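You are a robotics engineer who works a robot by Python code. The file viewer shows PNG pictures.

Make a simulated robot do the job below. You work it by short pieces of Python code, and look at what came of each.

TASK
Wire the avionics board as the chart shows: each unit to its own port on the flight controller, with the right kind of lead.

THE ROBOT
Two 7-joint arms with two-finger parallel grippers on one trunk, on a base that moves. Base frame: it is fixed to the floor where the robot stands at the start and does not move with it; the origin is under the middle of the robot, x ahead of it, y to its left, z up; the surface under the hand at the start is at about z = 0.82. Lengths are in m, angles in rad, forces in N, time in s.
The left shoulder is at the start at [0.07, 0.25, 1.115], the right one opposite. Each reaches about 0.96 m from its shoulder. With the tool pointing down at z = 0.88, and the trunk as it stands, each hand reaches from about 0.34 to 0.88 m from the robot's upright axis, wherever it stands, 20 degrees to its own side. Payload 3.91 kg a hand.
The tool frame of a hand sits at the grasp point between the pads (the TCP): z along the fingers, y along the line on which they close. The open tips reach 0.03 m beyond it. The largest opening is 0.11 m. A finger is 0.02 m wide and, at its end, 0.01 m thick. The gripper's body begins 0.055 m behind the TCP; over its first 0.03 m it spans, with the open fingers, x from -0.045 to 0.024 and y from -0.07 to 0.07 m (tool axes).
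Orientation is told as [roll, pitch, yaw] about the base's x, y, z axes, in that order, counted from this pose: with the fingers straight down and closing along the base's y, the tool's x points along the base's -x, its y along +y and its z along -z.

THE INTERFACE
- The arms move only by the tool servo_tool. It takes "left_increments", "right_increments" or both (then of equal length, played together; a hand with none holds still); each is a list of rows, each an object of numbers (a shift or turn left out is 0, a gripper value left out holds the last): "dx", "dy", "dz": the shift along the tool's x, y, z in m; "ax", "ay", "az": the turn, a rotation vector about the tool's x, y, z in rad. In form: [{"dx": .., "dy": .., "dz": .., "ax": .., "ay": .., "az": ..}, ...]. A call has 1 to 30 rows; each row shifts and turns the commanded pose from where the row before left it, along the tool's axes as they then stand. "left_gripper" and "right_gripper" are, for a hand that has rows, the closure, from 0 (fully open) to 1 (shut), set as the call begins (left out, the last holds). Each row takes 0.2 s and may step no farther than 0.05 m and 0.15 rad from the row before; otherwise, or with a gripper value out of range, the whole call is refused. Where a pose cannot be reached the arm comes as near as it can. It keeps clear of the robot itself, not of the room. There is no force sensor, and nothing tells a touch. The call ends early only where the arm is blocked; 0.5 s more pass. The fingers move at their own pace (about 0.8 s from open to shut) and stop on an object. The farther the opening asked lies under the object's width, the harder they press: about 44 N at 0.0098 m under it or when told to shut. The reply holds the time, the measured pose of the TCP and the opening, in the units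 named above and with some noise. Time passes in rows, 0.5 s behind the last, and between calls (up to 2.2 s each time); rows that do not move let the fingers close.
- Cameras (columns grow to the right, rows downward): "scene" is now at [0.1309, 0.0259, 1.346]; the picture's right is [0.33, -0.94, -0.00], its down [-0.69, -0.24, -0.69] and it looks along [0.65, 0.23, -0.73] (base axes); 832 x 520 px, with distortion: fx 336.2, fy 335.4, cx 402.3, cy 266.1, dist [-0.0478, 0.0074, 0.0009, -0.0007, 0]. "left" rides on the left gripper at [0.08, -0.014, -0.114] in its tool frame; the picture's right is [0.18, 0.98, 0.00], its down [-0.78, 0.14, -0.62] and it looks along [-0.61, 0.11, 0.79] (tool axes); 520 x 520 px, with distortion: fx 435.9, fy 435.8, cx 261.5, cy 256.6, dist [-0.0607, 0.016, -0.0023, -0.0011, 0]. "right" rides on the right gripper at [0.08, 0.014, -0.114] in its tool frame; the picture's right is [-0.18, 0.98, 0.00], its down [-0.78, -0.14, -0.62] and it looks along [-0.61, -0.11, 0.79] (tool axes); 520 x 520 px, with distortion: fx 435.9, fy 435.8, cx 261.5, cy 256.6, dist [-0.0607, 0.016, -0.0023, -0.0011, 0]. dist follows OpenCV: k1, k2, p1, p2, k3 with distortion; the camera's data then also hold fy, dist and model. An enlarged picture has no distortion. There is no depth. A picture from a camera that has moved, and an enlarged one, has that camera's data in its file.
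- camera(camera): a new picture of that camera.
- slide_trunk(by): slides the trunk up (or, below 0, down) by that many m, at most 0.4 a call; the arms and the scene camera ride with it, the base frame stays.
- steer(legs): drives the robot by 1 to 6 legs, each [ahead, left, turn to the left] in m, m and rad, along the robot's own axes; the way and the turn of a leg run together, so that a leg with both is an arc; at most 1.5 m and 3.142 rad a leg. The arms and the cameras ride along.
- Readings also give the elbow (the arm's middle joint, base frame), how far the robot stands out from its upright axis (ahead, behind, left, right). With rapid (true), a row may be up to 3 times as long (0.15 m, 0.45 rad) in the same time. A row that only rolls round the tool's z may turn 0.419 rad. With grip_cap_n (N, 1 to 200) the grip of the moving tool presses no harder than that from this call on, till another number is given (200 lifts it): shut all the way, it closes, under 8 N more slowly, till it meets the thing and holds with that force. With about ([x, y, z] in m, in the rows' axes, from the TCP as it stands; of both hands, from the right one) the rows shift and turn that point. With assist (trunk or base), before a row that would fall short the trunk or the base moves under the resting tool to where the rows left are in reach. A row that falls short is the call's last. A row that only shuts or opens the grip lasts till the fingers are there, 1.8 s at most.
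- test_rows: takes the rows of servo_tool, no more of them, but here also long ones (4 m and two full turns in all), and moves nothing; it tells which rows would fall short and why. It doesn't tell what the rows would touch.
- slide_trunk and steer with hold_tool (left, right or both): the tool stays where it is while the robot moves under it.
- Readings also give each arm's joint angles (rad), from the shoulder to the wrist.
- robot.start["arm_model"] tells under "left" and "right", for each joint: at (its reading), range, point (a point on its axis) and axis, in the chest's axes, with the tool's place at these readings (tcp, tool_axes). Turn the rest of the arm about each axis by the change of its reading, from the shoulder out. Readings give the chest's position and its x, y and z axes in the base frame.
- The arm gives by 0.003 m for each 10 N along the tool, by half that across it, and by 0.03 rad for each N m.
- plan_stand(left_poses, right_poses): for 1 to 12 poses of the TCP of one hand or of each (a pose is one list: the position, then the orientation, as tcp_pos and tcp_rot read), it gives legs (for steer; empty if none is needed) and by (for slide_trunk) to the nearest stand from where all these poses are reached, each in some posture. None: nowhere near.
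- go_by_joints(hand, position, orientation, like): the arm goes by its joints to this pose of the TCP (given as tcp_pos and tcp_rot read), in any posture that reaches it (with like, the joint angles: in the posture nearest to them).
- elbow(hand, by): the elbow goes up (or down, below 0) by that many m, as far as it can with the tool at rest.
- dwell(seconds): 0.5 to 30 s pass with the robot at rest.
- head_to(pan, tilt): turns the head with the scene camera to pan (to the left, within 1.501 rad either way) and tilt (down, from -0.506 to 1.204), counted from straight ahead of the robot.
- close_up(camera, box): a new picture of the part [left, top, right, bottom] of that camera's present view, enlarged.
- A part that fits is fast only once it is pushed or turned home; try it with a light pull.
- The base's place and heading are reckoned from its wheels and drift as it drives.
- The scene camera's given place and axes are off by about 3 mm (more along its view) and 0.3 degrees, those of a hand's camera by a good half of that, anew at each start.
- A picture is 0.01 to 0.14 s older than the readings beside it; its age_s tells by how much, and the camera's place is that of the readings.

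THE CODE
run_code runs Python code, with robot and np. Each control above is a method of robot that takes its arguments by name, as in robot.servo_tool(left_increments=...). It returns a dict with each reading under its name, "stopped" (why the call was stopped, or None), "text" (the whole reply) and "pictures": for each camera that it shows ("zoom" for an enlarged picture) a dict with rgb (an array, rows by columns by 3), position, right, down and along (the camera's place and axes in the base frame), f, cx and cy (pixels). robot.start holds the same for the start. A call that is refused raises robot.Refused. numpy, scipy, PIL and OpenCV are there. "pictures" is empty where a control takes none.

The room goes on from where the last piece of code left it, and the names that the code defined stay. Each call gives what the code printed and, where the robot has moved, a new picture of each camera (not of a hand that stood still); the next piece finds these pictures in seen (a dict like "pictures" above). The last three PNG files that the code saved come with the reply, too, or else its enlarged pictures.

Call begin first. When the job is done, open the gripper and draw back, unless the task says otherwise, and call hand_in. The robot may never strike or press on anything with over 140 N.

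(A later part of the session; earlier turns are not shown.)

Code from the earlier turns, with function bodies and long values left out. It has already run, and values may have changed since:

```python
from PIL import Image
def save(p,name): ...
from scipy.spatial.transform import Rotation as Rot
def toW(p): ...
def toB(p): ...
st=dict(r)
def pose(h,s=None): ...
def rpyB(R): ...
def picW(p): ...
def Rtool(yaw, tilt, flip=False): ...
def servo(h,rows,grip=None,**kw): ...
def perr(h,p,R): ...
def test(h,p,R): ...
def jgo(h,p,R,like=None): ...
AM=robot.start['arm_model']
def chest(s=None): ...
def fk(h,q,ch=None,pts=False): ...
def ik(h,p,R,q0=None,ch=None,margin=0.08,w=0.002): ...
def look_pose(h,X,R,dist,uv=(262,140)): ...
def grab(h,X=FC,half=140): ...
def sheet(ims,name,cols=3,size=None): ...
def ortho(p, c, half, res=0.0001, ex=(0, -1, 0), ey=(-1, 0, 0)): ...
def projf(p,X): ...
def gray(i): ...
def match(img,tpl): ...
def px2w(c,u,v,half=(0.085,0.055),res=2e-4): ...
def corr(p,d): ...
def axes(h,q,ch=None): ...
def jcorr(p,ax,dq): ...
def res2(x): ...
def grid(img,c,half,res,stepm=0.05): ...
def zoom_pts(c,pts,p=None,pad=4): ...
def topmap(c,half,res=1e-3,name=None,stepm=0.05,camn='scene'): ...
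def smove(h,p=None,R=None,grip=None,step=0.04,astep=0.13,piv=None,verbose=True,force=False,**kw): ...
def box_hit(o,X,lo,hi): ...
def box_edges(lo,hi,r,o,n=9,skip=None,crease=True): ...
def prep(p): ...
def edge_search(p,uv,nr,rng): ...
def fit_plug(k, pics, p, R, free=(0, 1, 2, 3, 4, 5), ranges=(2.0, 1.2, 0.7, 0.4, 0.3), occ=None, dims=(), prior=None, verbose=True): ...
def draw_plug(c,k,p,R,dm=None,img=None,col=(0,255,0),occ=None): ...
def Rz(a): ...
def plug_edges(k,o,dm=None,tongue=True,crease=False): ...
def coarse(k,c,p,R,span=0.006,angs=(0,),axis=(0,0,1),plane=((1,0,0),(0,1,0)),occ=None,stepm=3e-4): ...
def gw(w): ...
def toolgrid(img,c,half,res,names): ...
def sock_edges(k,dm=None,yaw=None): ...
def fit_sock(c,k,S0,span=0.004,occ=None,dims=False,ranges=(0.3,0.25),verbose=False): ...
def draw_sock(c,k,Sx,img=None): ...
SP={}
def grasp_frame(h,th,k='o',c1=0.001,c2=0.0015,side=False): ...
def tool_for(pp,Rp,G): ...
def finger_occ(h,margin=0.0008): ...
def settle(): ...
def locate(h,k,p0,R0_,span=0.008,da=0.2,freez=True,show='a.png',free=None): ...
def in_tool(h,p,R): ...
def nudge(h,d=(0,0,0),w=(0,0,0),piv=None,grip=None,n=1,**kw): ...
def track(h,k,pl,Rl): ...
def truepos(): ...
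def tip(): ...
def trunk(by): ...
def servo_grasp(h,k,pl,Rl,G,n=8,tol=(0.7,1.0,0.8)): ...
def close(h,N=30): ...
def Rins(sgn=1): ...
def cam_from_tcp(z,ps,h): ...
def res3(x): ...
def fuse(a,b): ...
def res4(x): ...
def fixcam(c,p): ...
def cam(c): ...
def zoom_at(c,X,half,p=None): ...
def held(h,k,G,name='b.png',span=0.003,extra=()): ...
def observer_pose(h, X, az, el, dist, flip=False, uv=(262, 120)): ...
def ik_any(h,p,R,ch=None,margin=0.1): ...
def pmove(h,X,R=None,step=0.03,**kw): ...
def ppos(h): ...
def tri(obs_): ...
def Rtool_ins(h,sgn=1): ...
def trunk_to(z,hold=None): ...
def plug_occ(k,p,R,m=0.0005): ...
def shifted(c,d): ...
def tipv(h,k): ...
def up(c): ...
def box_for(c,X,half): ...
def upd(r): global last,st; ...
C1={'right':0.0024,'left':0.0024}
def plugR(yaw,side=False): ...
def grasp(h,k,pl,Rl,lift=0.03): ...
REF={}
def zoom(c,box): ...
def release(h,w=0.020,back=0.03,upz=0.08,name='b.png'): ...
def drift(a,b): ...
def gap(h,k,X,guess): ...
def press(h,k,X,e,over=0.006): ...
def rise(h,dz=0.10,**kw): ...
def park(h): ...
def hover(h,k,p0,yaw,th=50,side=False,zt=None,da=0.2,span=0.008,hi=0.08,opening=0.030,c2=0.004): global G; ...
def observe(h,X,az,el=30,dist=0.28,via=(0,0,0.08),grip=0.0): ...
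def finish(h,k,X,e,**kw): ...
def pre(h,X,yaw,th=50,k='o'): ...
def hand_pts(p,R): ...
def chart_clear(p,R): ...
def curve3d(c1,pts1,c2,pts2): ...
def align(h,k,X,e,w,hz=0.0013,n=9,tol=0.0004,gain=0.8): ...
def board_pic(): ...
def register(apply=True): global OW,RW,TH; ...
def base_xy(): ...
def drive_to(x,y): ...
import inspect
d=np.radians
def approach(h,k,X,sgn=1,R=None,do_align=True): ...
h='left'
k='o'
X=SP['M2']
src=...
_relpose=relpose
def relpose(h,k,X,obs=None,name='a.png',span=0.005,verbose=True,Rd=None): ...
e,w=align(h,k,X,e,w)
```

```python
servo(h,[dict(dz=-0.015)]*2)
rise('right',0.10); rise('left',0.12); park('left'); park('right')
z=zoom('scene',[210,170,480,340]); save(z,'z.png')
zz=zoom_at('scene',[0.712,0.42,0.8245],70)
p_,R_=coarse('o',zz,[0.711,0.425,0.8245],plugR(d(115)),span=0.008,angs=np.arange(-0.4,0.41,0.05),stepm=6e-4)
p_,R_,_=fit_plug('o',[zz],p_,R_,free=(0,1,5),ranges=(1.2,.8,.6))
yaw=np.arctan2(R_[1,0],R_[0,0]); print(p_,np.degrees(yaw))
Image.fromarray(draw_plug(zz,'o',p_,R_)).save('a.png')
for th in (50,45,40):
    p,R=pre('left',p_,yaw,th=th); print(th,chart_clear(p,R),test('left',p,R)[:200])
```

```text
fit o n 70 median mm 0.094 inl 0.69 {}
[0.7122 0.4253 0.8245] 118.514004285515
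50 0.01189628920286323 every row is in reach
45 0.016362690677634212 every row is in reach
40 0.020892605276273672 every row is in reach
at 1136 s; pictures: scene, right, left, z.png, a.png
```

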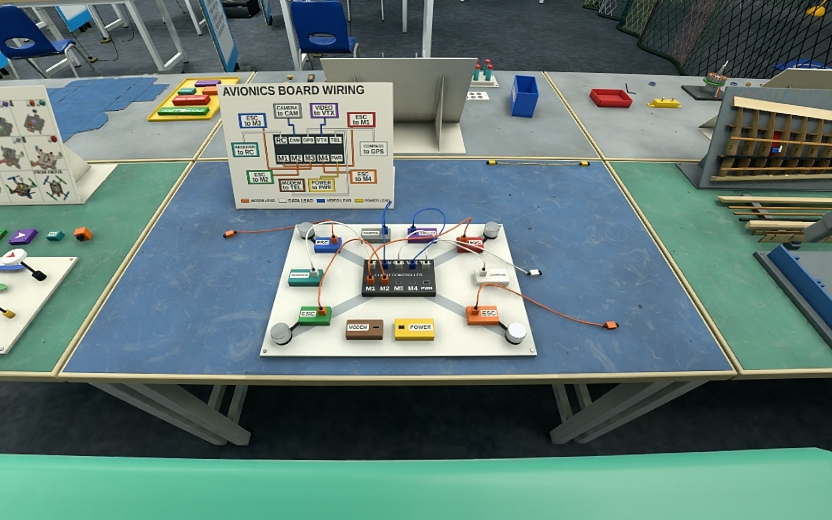

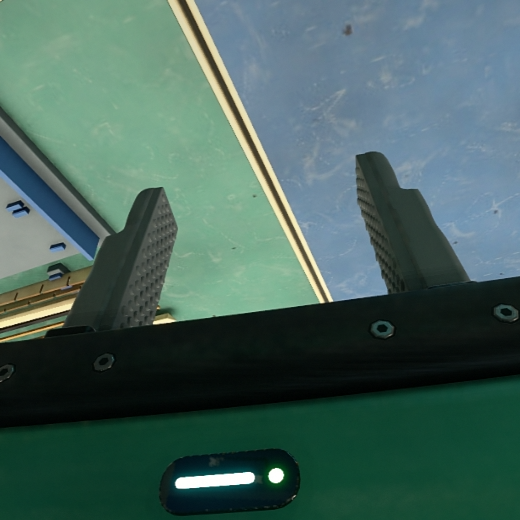

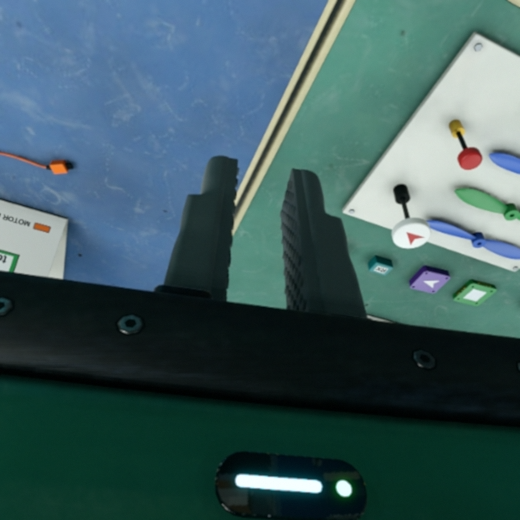

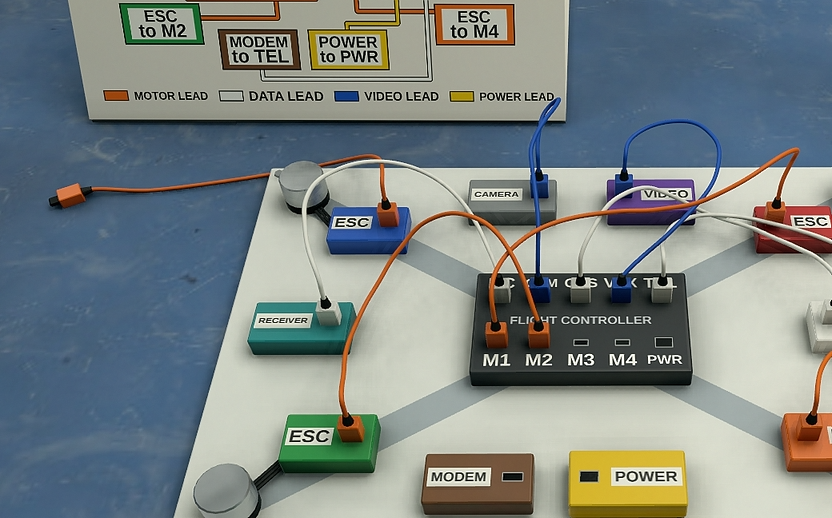

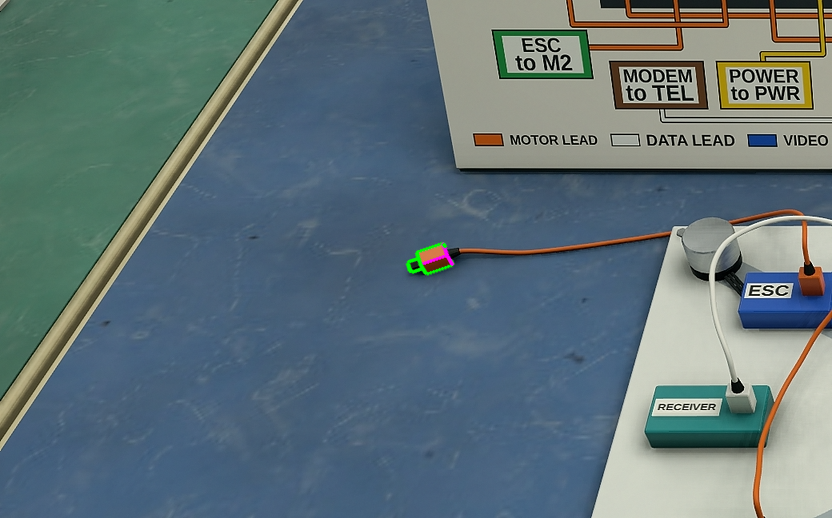

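```python
h='left';k='o'
p,R=pre('left',p_,yaw,th=20); print(chart_clear(p,R))
smove(h,*pre(h,[0.68,0.44,1.02],yaw,th=20),grip=gw(0.03))
pl,Rl=hover(h,k,p_[:2],yaw,th=20,da=0.3,span=.008,opening=.03)
```

```text
0.0389561563166601
left at [0.6942 0.4226 1.0459] err mm [-3.  -3.4  3.1] mrad [-9. -8.  0.] w 0.0297 q [1.911, 0.672, -2.147, 1.171, 1.738, -1.639, -0.672]
left at [0.7247 0.4021 0.9351] err mm [-1.2  2.5 -1.6] mrad [ 5.  6. -3.] w 0.0297 q [1.709, 0.572, -2.133, 1.018, 1.716, -1.489, -0.668]
fit o n 50 median mm 0.010 inl 1.00 {}
plug fixed-z [0.7096 0.4255 0.8245] free [0.7094 0.4255 0.8262] yaw deg 117.2 a_z 0.000
at 1142 s; pictures: scene, left, a.png
```

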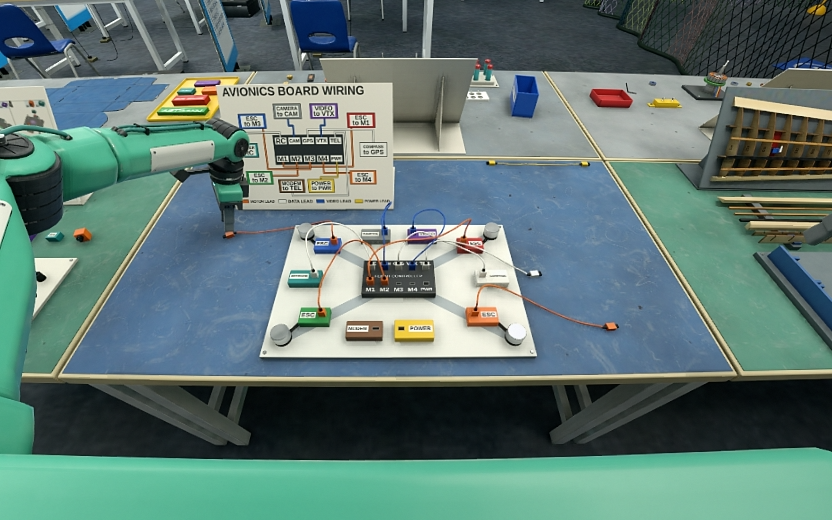

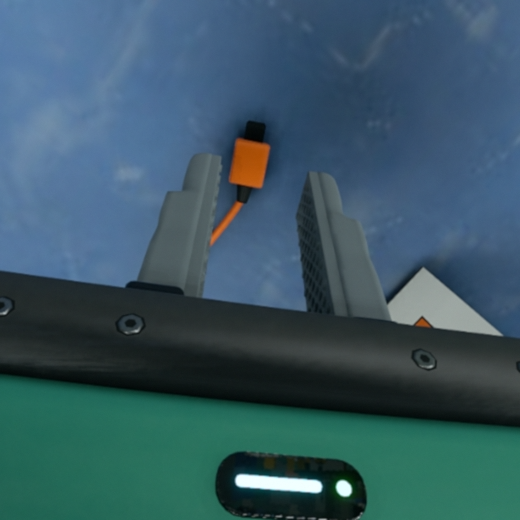

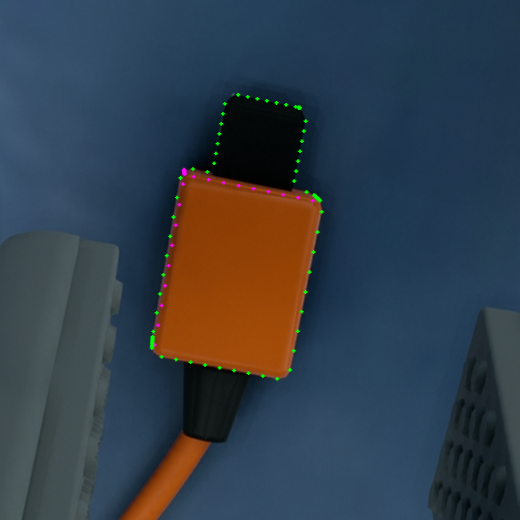

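```python
grasp(h,k,pl,Rl,lift=0.02)
P0=ppos(h); print(P0)
Rn=Rz(d(-29))@pose(h)[1]
pmove(h,[0.675,0.428,P0[2]],Rn,step=0.015)
pmove(h,[0.675,0.428,P0[2]-0.0185],Rn,step=0.008)
print(ppos(h))
servo(h,[dict(dx=0.0)],grip=gw(0.03)); rise(h,0.04)
```

```text
grasp err a,side,z mm [-0.1 -0.7 -6.7] mrad [ 1. -2.  4.]
 grasp err a,side,z mm [ 0.6  0.  -0.9] mrad [ 2. -2.  4.]
 grasp err a,side,z mm [ 0.5  0.  -0.4] mrad [ 2. -2.  4.]
fit o n 36 median mm 0.039 inl 1.00 {}
held: in tool [0.012  0.0002 0.0361] slip mm (a,w,t) [-0.05 -0.19 -0.79] turn deg [-0.   0.1  0. ] width 0.0127
[0.7098 0.425  0.8454]
left at [0.6724 0.4037 0.8745] err mm [1.6 0.6 0.6] mrad [-2.  3. -4.] w 0.0127 q [1.67, 0.735, -2.138, 1.374, 1.443, -1.299, -0.909]
left at [0.6744 0.405  0.8569] err mm [-0.3 -0.7 -0.3] mrad [ 4. -0.  2.] w 0.0127 q [1.651, 0.717, -2.162, 1.342, 1.456, -1.258, -0.922]
[0.6754 0.4286 0.8271]
at 1150 s; pictures: scene, left, a.png, b.png
```

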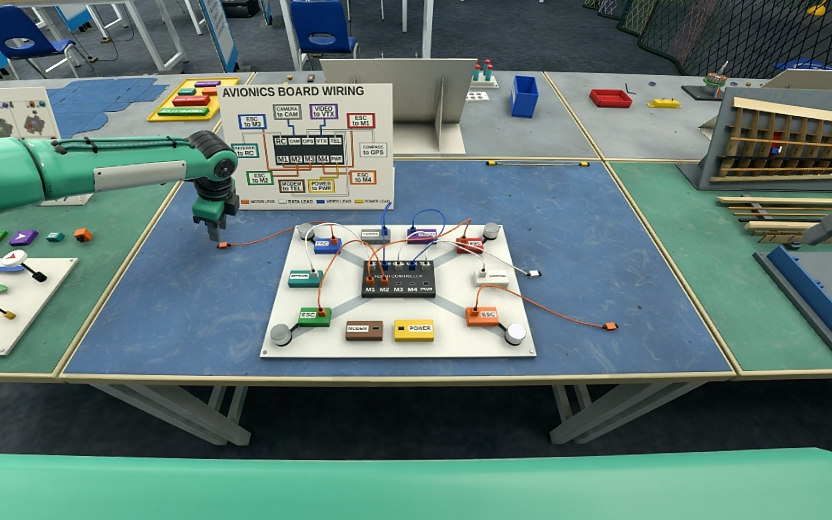

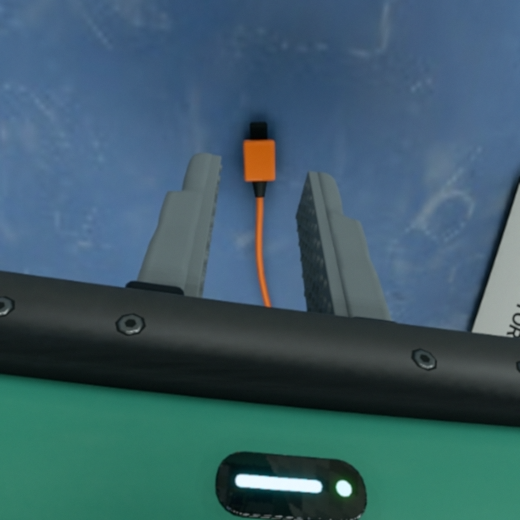

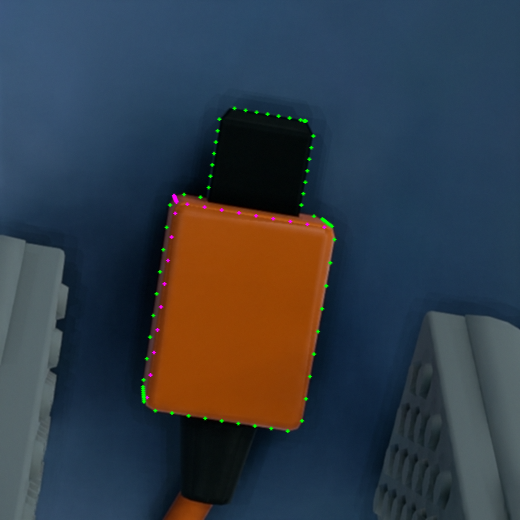

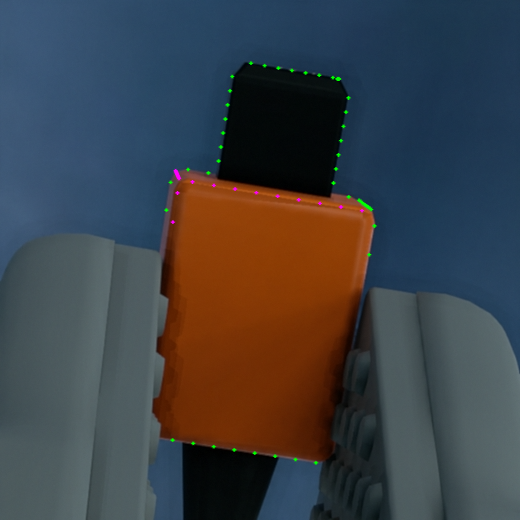

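```python
yaw=d(88)
print(chart_clear(*pre(h,[0.675,0.428,0.8245],yaw,th=50)))
pl,Rl=hover(h,k,[0.675,0.428],yaw,th=50,da=0.2,span=.006,opening=.03)
grasp(h,k,pl,Rl,lift=0.04)
print(ppos(h))
```

```text
0.07748703320929812
left at [0.6726 0.3934 0.931 ] err mm [ 1.3  1.2 -2.2] mrad [ 3. -2.  1.] w 0.0298 q [1.719, 0.569, -2.229, 1.408, 1.19, -1.662, -0.719]
fit o n 73 median mm 0.022 inl 0.97 {}
plug fixed-z [0.6745 0.43   0.8245] free [0.6745 0.4304 0.8235] yaw deg 98.5 a_z 0.000
 grasp err a,side,z mm [-0.8 -1.3 -4.9] mrad [ 4. -3. -1.]
 grasp err a,side,z mm [ 0.1 -0.5 -1.7] mrad [ 2. -4.  0.]
 grasp err a,side,z mm [-0.   0.  -0.7] mrad [ 2. -3.  0.]
fit o n 41 median mm 0.018 inl 1.00 {}
held: in tool [0.0038 0.0002 0.0415] slip mm (a,w,t) [ 0.82 -0.18  0.53] turn deg [ 0.1 -0.9  0.3] width 0.0131
[0.6737 0.4298 0.8638]
at 1157 s; pictures: scene, left, a.png, b.png
```

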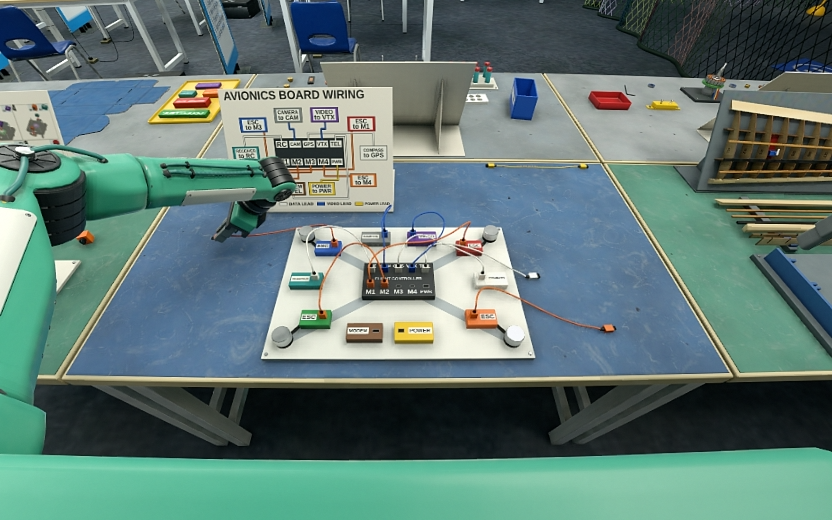

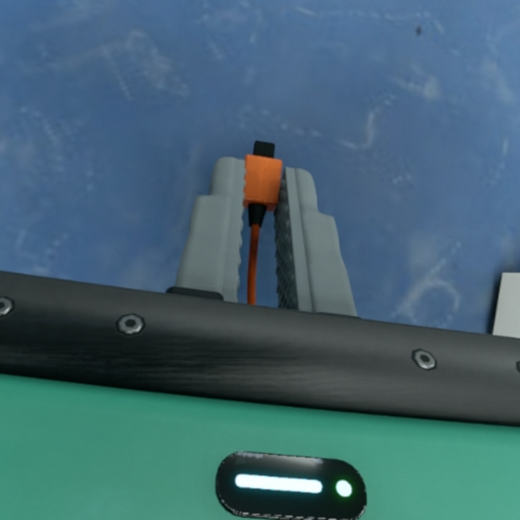

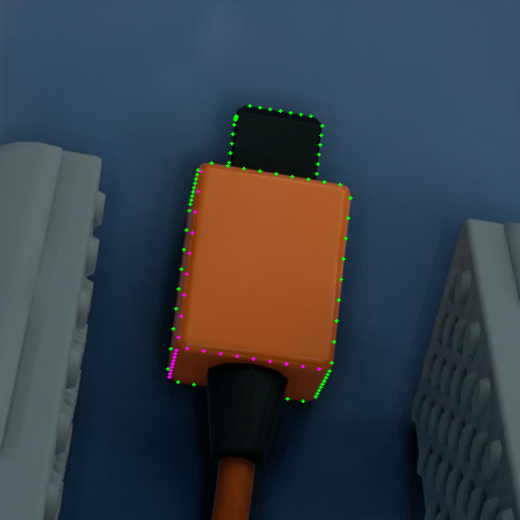

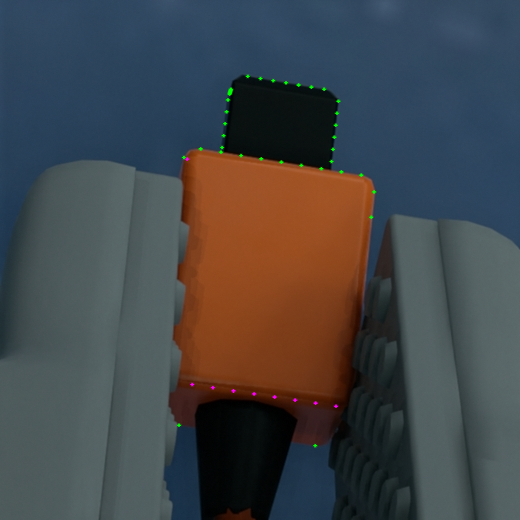

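```python
X=SP['M3']
pmove(h,[0.68,0.38,0.98],Rtool(d(-85),d(-10)),step=0.025)
pmove(h,[0.65,0.28,1.09],Rtool(d(-70),d(20)),step=0.025)
pmove(h,[0.58,0.14,1.11],Rtool(d(0),d(35)),step=0.025)
a=up(cam('left'))
pmove(h,[0.53,0.01,1.04],Rtool(d(10),d(42)),step=0.025)
b=up(cam('left'))
pmove(h,X+[-0.008,0,0.09],Rtool_ins(h),step=0.02)
sheet([a,b],'b.png')
observe('right',X,-74,el=33,dist=.31,via=(0,-0.04,0.08),grip=gw(0.07))
Image.fromarray(up(zoom_at('right',X+[0,0,0.05],160))).save('a.png')
```

```text
left at [0.6809 0.3714 1.0193] err mm [-0.1 -2.3  0.9] mrad [-5. -5.  3.] w 0.0131 q [1.733, 0.803, -1.805, 1.389, 1.564, -1.588, -0.908]
left at [0.6458 0.2899 1.1315] err mm [ 0.4  0.  -1.2] mrad [ 5.  4. -4.] w 0.0131 q [1.796, 0.941, -1.6, 1.581, 1.89, -1.417, -0.564]
left at [0.5602 0.1392 1.1447] err mm [-0.9  0.6  1.5] mrad [-3.  5.  5.] w 0.0131 q [1.929, 0.738, -1.679, 2.142, 1.253, -1.44, 1.435]
left at [0.505  0.0055 1.075 ] err mm [ 0.4  0.  -1.6] mrad [  5. -10.   2.] w 0.0131 q [1.841, 0.286, -1.761, 2.142, 1.077, -1.658, 2.04]
left at [ 0.5101 -0.0011  0.9733] err mm [-1.4 -0.1  0.6] mrad [-3.  7. -8.] w 0.0131 q [1.703, 0.284, -1.93, 2.14, 0.813, -1.492, 1.991]
right at [ 0.572  -0.1263  0.9763] err mm [ 0.1  0.8 -0.7] mrad [-2. -1. -1.] w 0.0703 q [1.585, 0.77, -1.758, 1.712, 2.133, -1.045, -1.121]
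at 1174 s; pictures: scene, right, left, b.png, a.png
```

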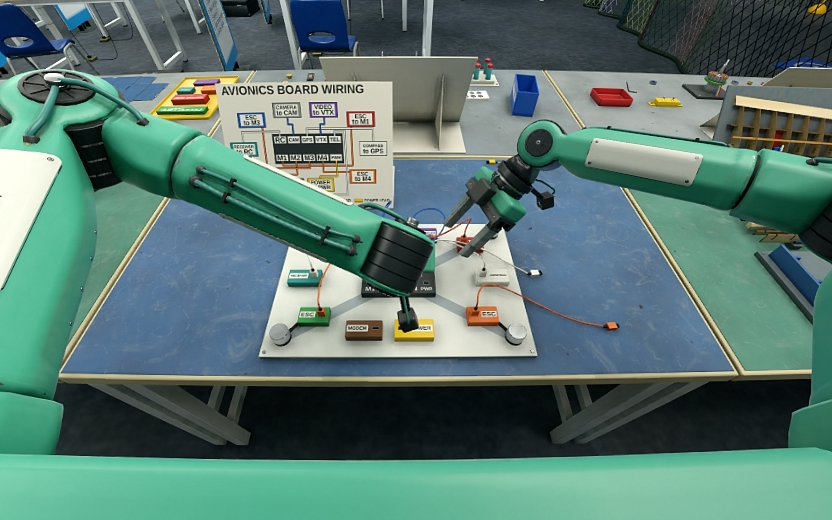

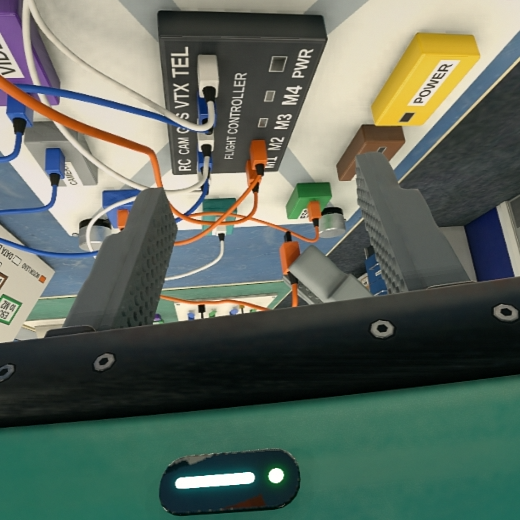

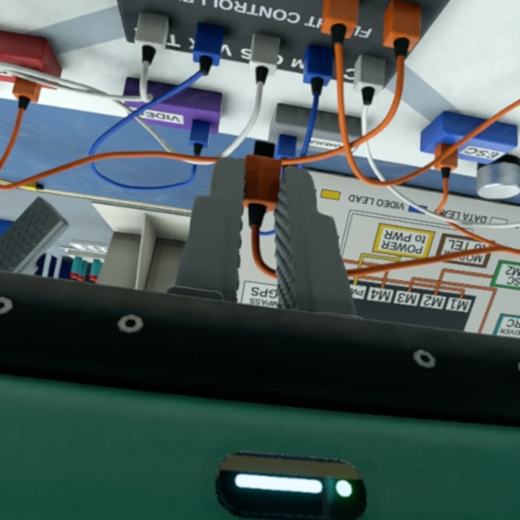

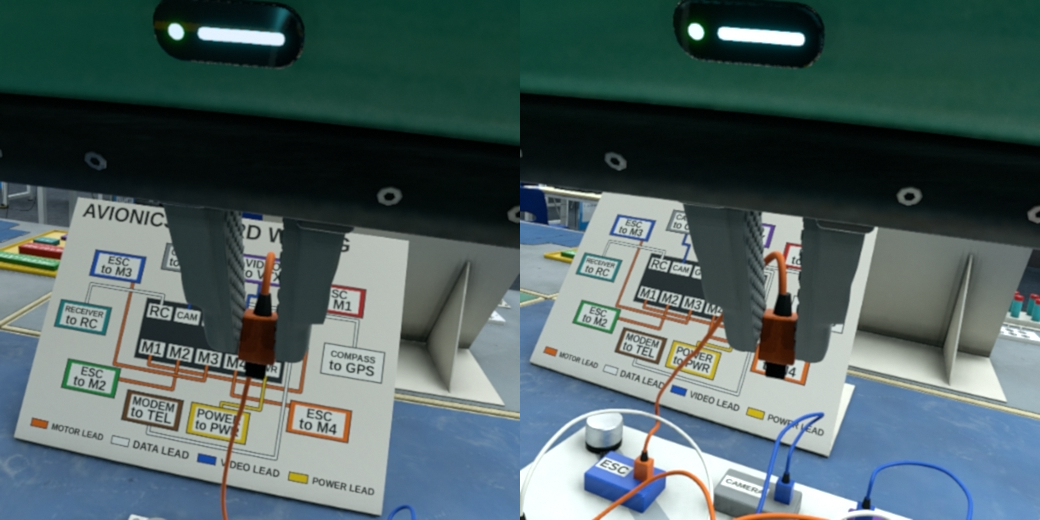

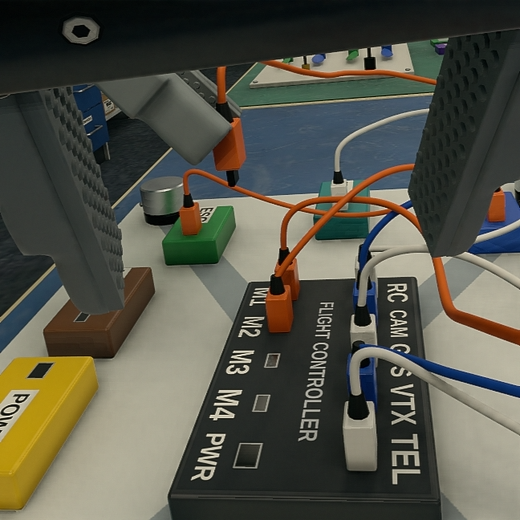

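```python
pmove(h,X+[-0.005,0,0.04],Rtool_ins(h),step=0.015)
e,w=approach(h,k,X)
```

```text
left at [ 0.5114 -0.0026  0.9252] err mm [ 0.4  1.4 -1.3] mrad [-4. -5. -0.] w 0.0131 q [1.644, 0.262, -1.991, 2.103, 0.74, -1.461, 2.019]
left at [0.5166 0.0002 0.9007] err mm [ 0.1 -1.4 -0.8] mrad [3. 4. 2.] w 0.0131 q [1.625, 0.26, -2.025, 2.077, 0.696, -1.431, 2.033]
fit o n 40 median mm 0.014 inl 1.00 {}
held: in tool [0.0041 0.0002 0.0412] slip mm (a,w,t) [-0.06 -0.01  0.47] turn deg [ 0.  -0.6 -0.3] width 0.0131
 tip-socket mm [0.11 1.05 8.6 ] own view only [-0.53  1.01  8.87] tilt deg [ 0.2 -0.2 -0.2]
cmd [-0.05 -0.47 -4.38] tip-socket mm [-0.2   0.61  4.31] own view only [-0.12  0.66  4.25] tilt deg [-0.4 -0.3 -0.2]
cmd [ 0.09 -0.27 -1.81] tip-socket mm [-0.24  0.58  3.73] own view only [0.27 0.68 3.44] tilt deg [-0.5 -0.4 -0.2]
cmd [ 0.11 -0.26 -1.46] tip-socket mm [-0.22 -0.29  1.85] own view only [-1.08 -0.29  2.19] tilt deg [-0.4 -0.3 -0.1]
at 1178 s; pictures: scene, left, b.png, a.png
```

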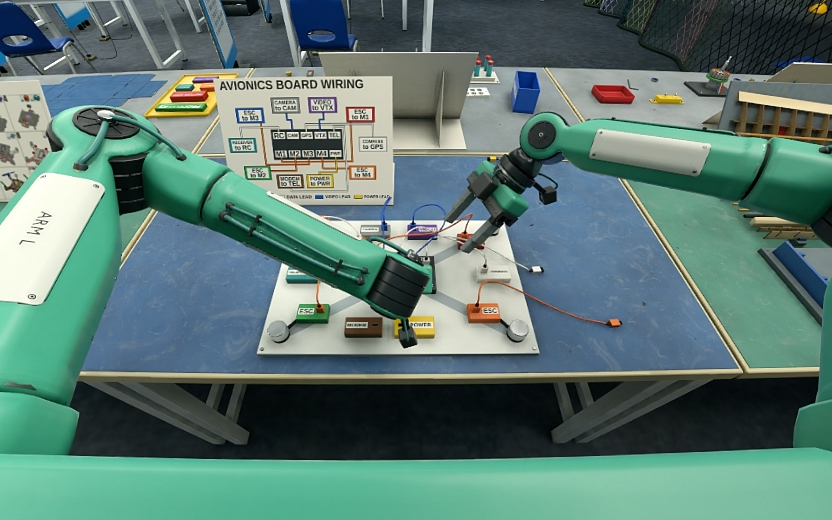

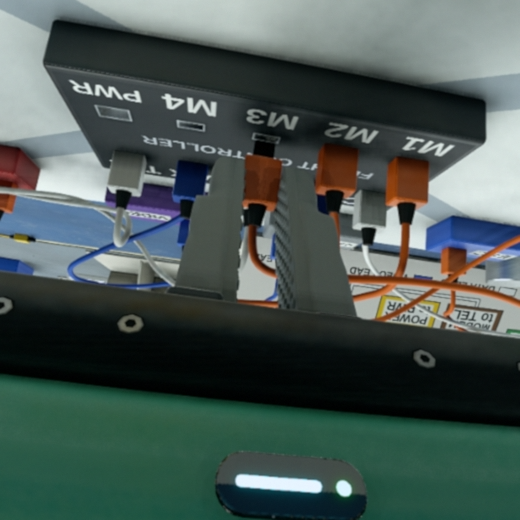

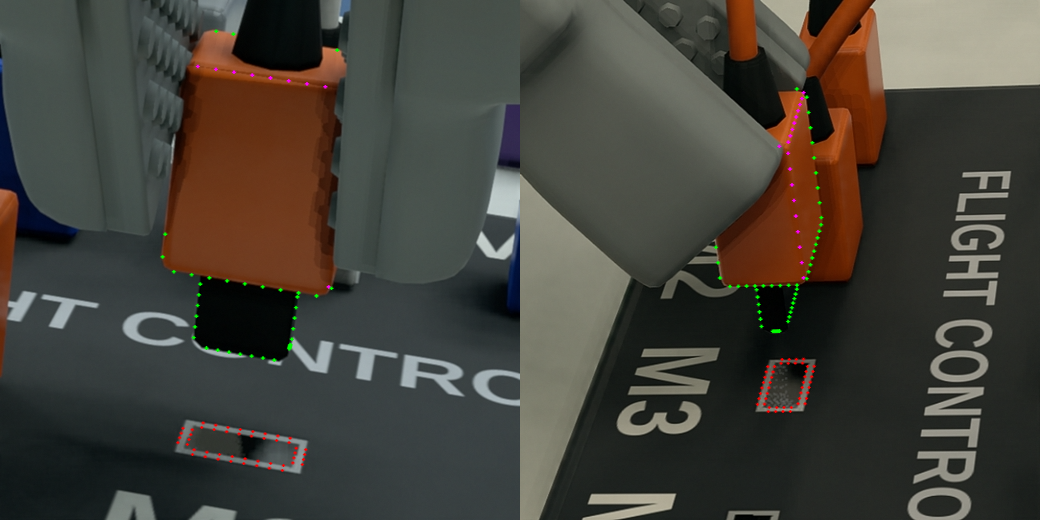

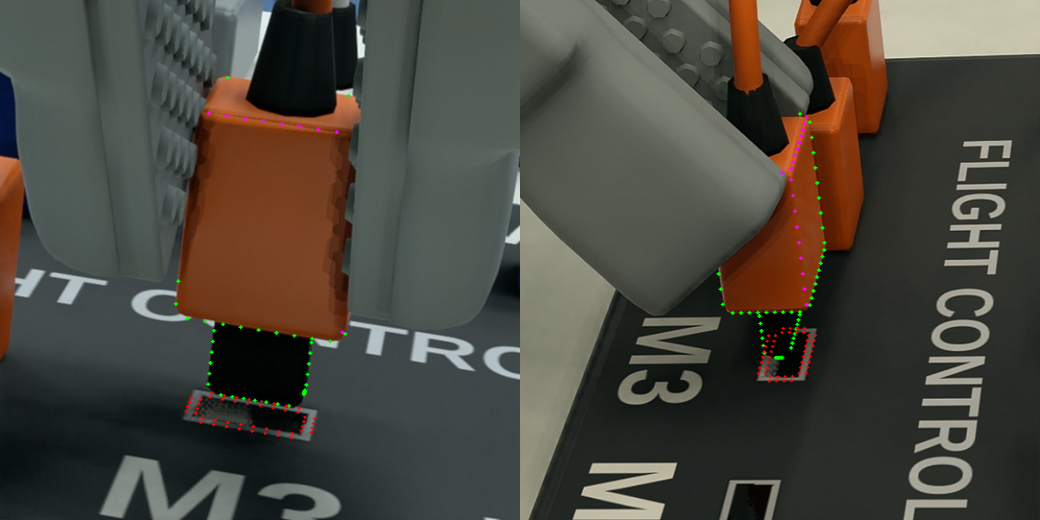

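```python
ok=finish(h,k,X,e,w=0.018)
```

```text
gap mm 5.79
gap mm -0.09
gap mm -0.09 overtravel 0.0080
light pull: gap mm -0.12
ok True
released gap -0.08
at 1184 s; pictures: scene, left, a.png, b.png
```

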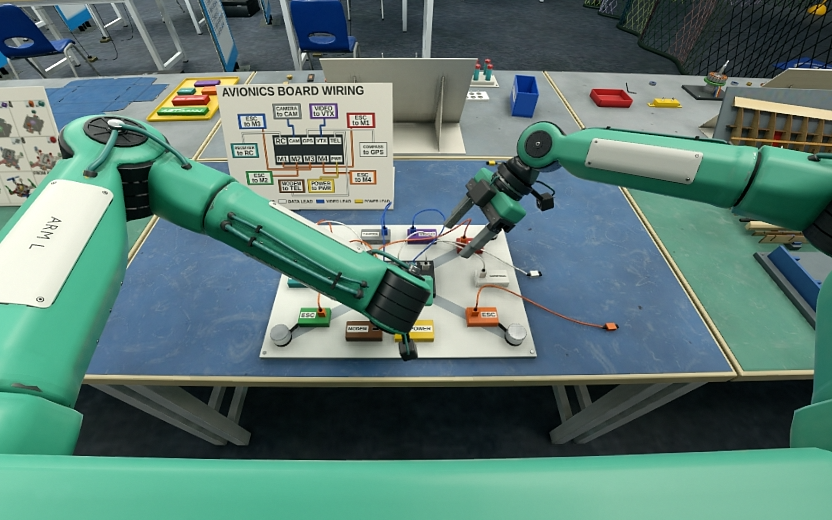

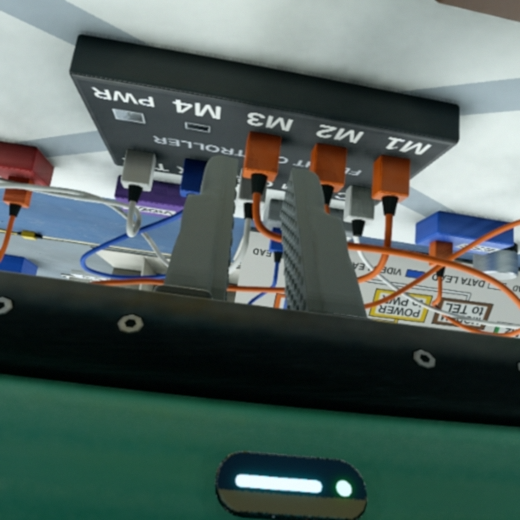

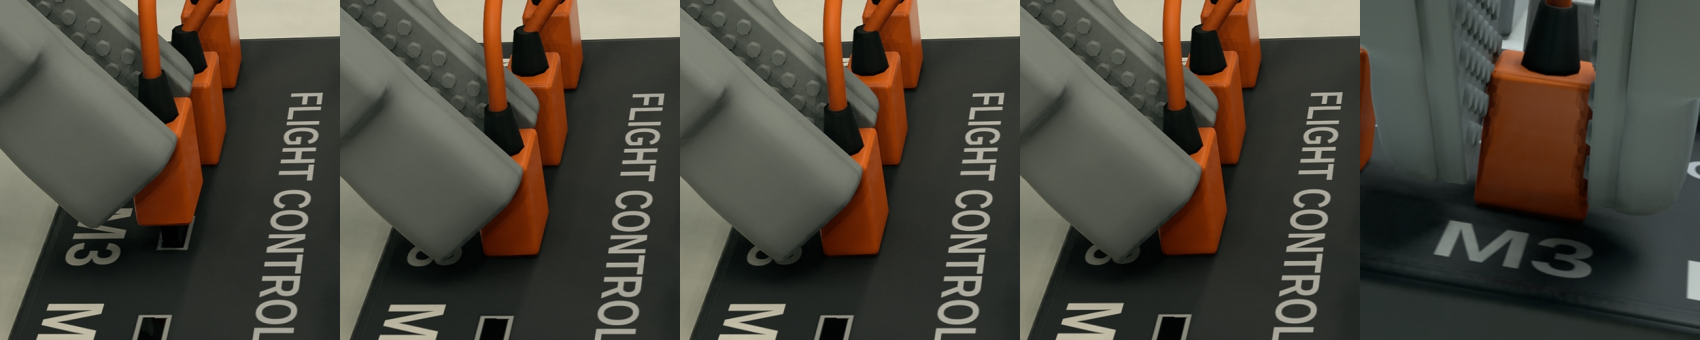

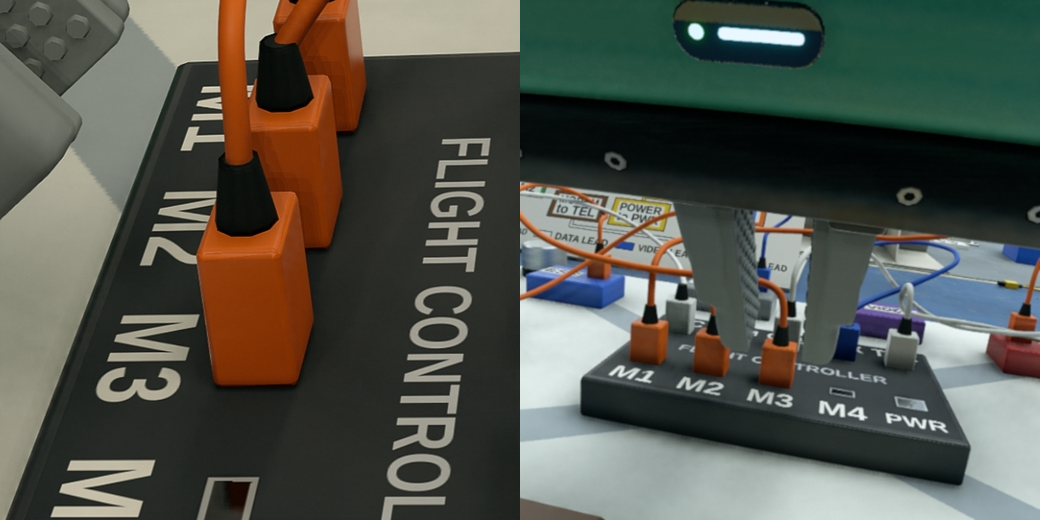

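```python
servo(h,[dict(dz=-0.015)]*3)
rise('right',0.10); rise('left',0.12); park('left'); park('right')
z=zoom('scene',[270,170,560,350]); save(z,'z.png')
for hh in ('right','left'):
    p,R=pre(hh,[0.443,-0.432,0.825],d(-88),th=50); print(hh,test(hh,p,R)[:400])
print([ (j['range']) for j in robot.start['arm_model']['left']['joints']] if 'joints' in robot.start['arm_model']['left'] else robot.start['arm_model']['left'].keys())
```

```text
right every row is in reach
left every row is in reach
dict_keys(['at', 'range', 'point', 'axis', 'slides', 'tcp', 'tool_axes'])
at 1197 s; pictures: scene, right, left, z.png
```

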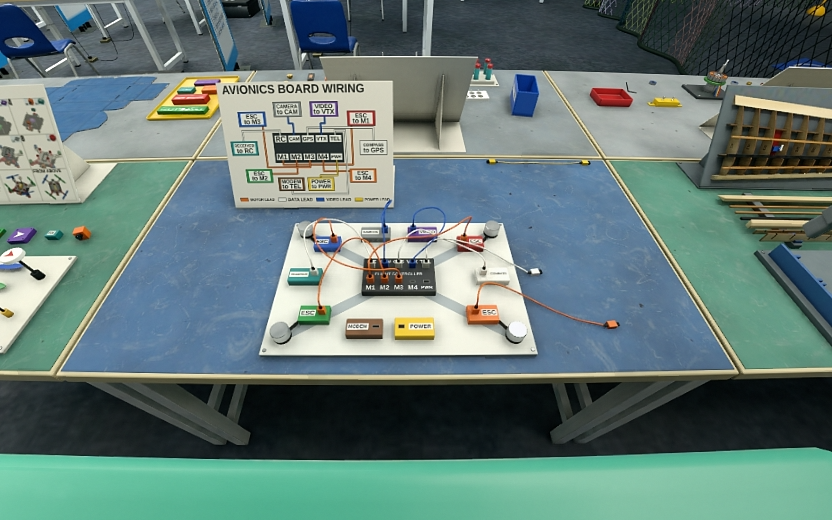

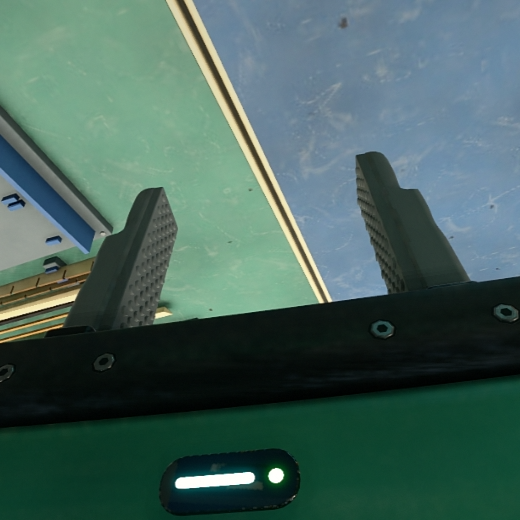

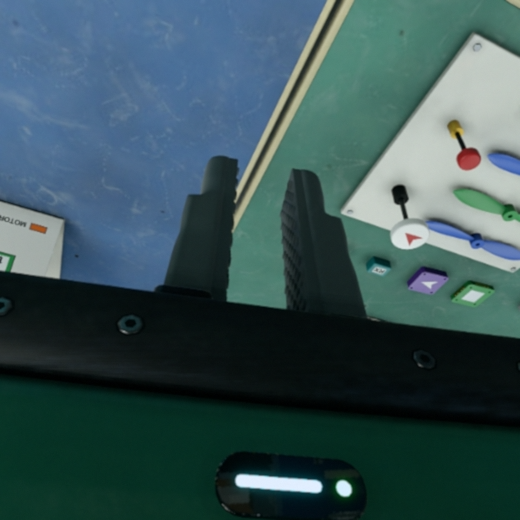

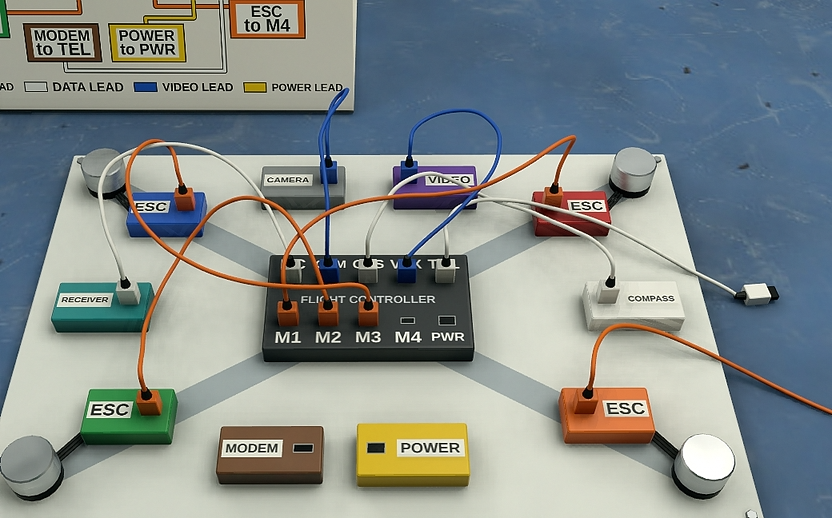

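```python
print(AM['left']['range'])
Gm=grasp_frame('left',d(50),'o',C1['left'],0.004)
def simpath(h,way,g,q=None):
    q=np.array(st[h+'_joint angles']) if q is None else q; p0,R0_=pose(h)
    for P_,R_ in way:
        p1=np.array(P_)-R_@g[0]; rv=Rot.from_matrix(R_@R0_.T).as_rotvec(); worst=0
        for t in np.linspace(0,1,9)[1:]:
            q,e=ik(h,p0+(p1-p0)*t,Rot.from_rotvec(rv*t).as_matrix()@R0_,q); worst=max(worst,e)
        print(P_,np.round(q,2),'%.4f'%worst); p0,R0_=p1,R_
simpath('left',[([0.52,0.0,1.12],Rtool(d(20),0)),([0.45,-0.40,1.05],Rtool(d(92),d(-40))),([0.443,-0.432,0.825],Rtool(d(92),d(-50))),([0.44,-0.38,0.96],Rtool(d(70),d(-10))),([0.43,-0.27,1.06],Rtool(d(45),d(10))),([0.44,-0.15,1.1],Rtool(0,d(15))),([0.49,-0.04,1.05],Rtool(d(-15),d(30))),([0.54,-0.03,0.87],Rtool(0,d(42)))],Gm)
```

```text
[[-1.15192, 2.96706], [-0.40143, 2.56563], [-2.56563, 2.56563], [0.03491, 2.51327], [-2.86234, 2.86234], [-2.00713, 2.00713], [-3.00197, 3.00197]]
[0.52, 0.0, 1.12] [ 1.9   0.33 -1.57  1.69  1.9  -1.64  1.72] 0.0000
[0.45, -0.4, 1.05] [ 2.03 -0.32 -1.96  1.35  2.33 -0.48  2.92] 0.0119
[0.443, -0.432, 0.825] [ 0.85 -0.31 -1.35  1.18  0.94 -0.81  2.92] 0.0228
[0.44, -0.38, 0.96] [ 1.53 -0.32 -1.57  1.27  1.58 -1.23  2.81] 0.0529
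[0.43, -0.27, 1.06] [ 1.85 -0.32 -1.57  1.36  1.73 -1.61  2.46] 0.0491
[0.44, -0.15, 1.1] [ 1.89 -0.03 -1.51  1.75  1.64 -1.62  1.79] 0.0089
[0.49, -0.04, 1.05] [ 1.84  0.31 -1.65  2.12  1.27 -1.44  1.6 ] 0.0000
[0.54, -0.03, 0.87] [ 1.55  0.19 -1.98  2.    0.68 -1.48  2.02] 0.0000
at 1197 s; pictures: none, as the robot has not moved
```

```python
ims=[]
X=SP['M4']
for az,el in ((115,30),(66,33),(58,36)):
    observe('left',X,az,el=el,dist=.32,via=(0,0,0.05) if ims else (0,0.04,0.10),grip=gw(0.07))
    ims.append(up(zoom_at('left',X+[0,-0.01,0.008],75)))
sheet(ims,'a.png',3,500)
```

```text
left at [0.4754 0.0957 0.9735] err mm [-0.9  1.2 -1.9] mrad [-5.  5. -3.] w 0.0696 q [1.564, 0.934, -1.81, 2.276, 1.168, -0.716, 0.358]
left at [0.5887 0.0973 0.9816] err mm [ 1.1 -1.5 -1.7] mrad [3. 2. 1.] w 0.0696 q [1.525, 0.679, -1.669, 1.593, 2.136, -1.168, -1.232]
left at [0.6035 0.0812 0.986 ] err mm [ 0.4  1.9 -0.8] mrad [0. 1. 0.] w 0.0696 q [1.532, 0.588, -1.649, 1.492, 2.131, -1.285, -1.335]
at 1207 s; pictures: scene, left, a.png
```

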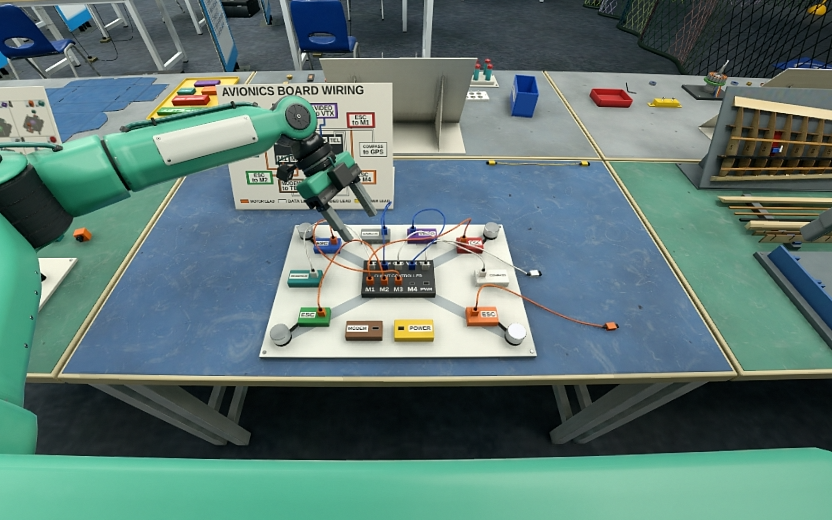

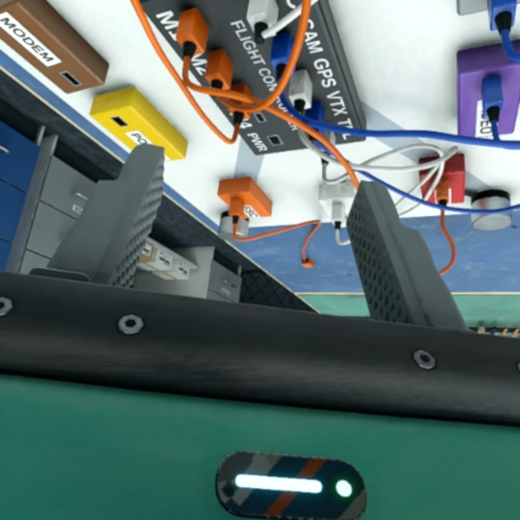

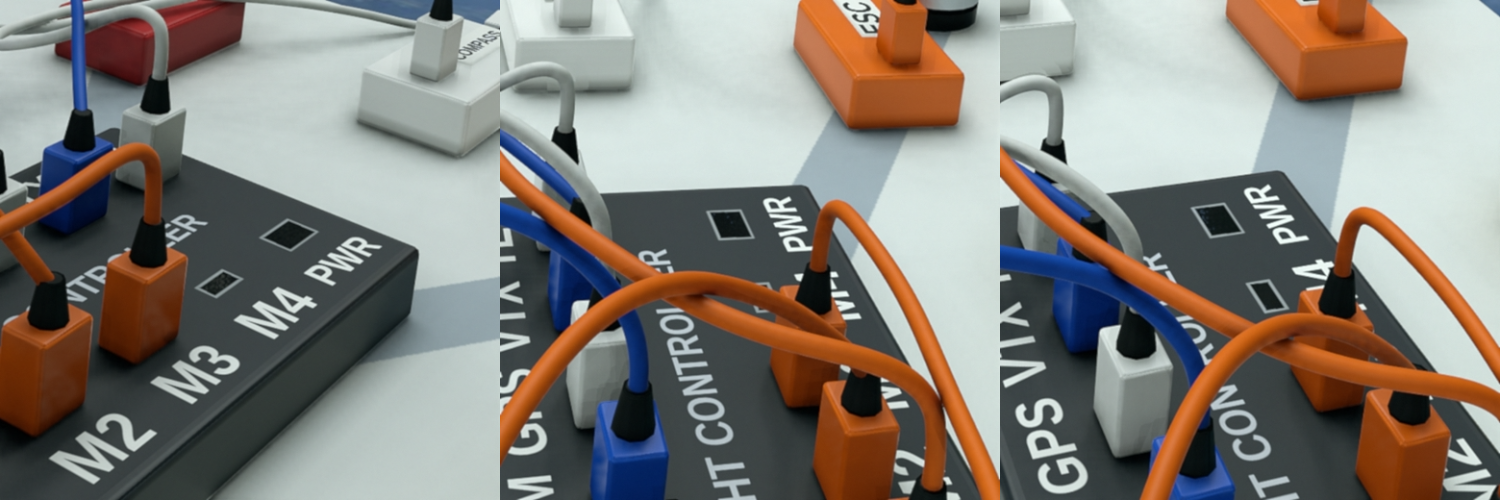

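```python
rise('left',0.10); park('left')
h='right';k='o'; yaw=d(-88)
smove(h,*pre(h,[0.443,-0.44,1.0],yaw,th=35),grip=gw(0.03))
pl,Rl=hover(h,k,[0.443,-0.434],yaw,th=50,da=0.3,span=.008,opening=.03)
```

```text
right at [ 0.4425 -0.4178  1.0282] err mm [-0.5  7.2 -0.5] mrad [ 1. -3.  1.] w 0.03 q [1.871, 1.171, -1.953, 2.234, 1.264, -1.932, -0.606]
right at [ 0.4421 -0.3992  0.9267] err mm [-0.2 -1.4  2.1] mrad [ 2.  4. -2.] w 0.03 q [1.641, 0.948, -2.115, 2.169, 1.025, -1.976, -0.34]
fit o n 74 median mm 0.049 inl 0.89 {}
plug fixed-z [ 0.4446 -0.4373  0.8245] free [ 0.4449 -0.4385  0.8212] yaw deg -85.6 a_z 0.000
at 1219 s; pictures: scene, right, left, a.png
```

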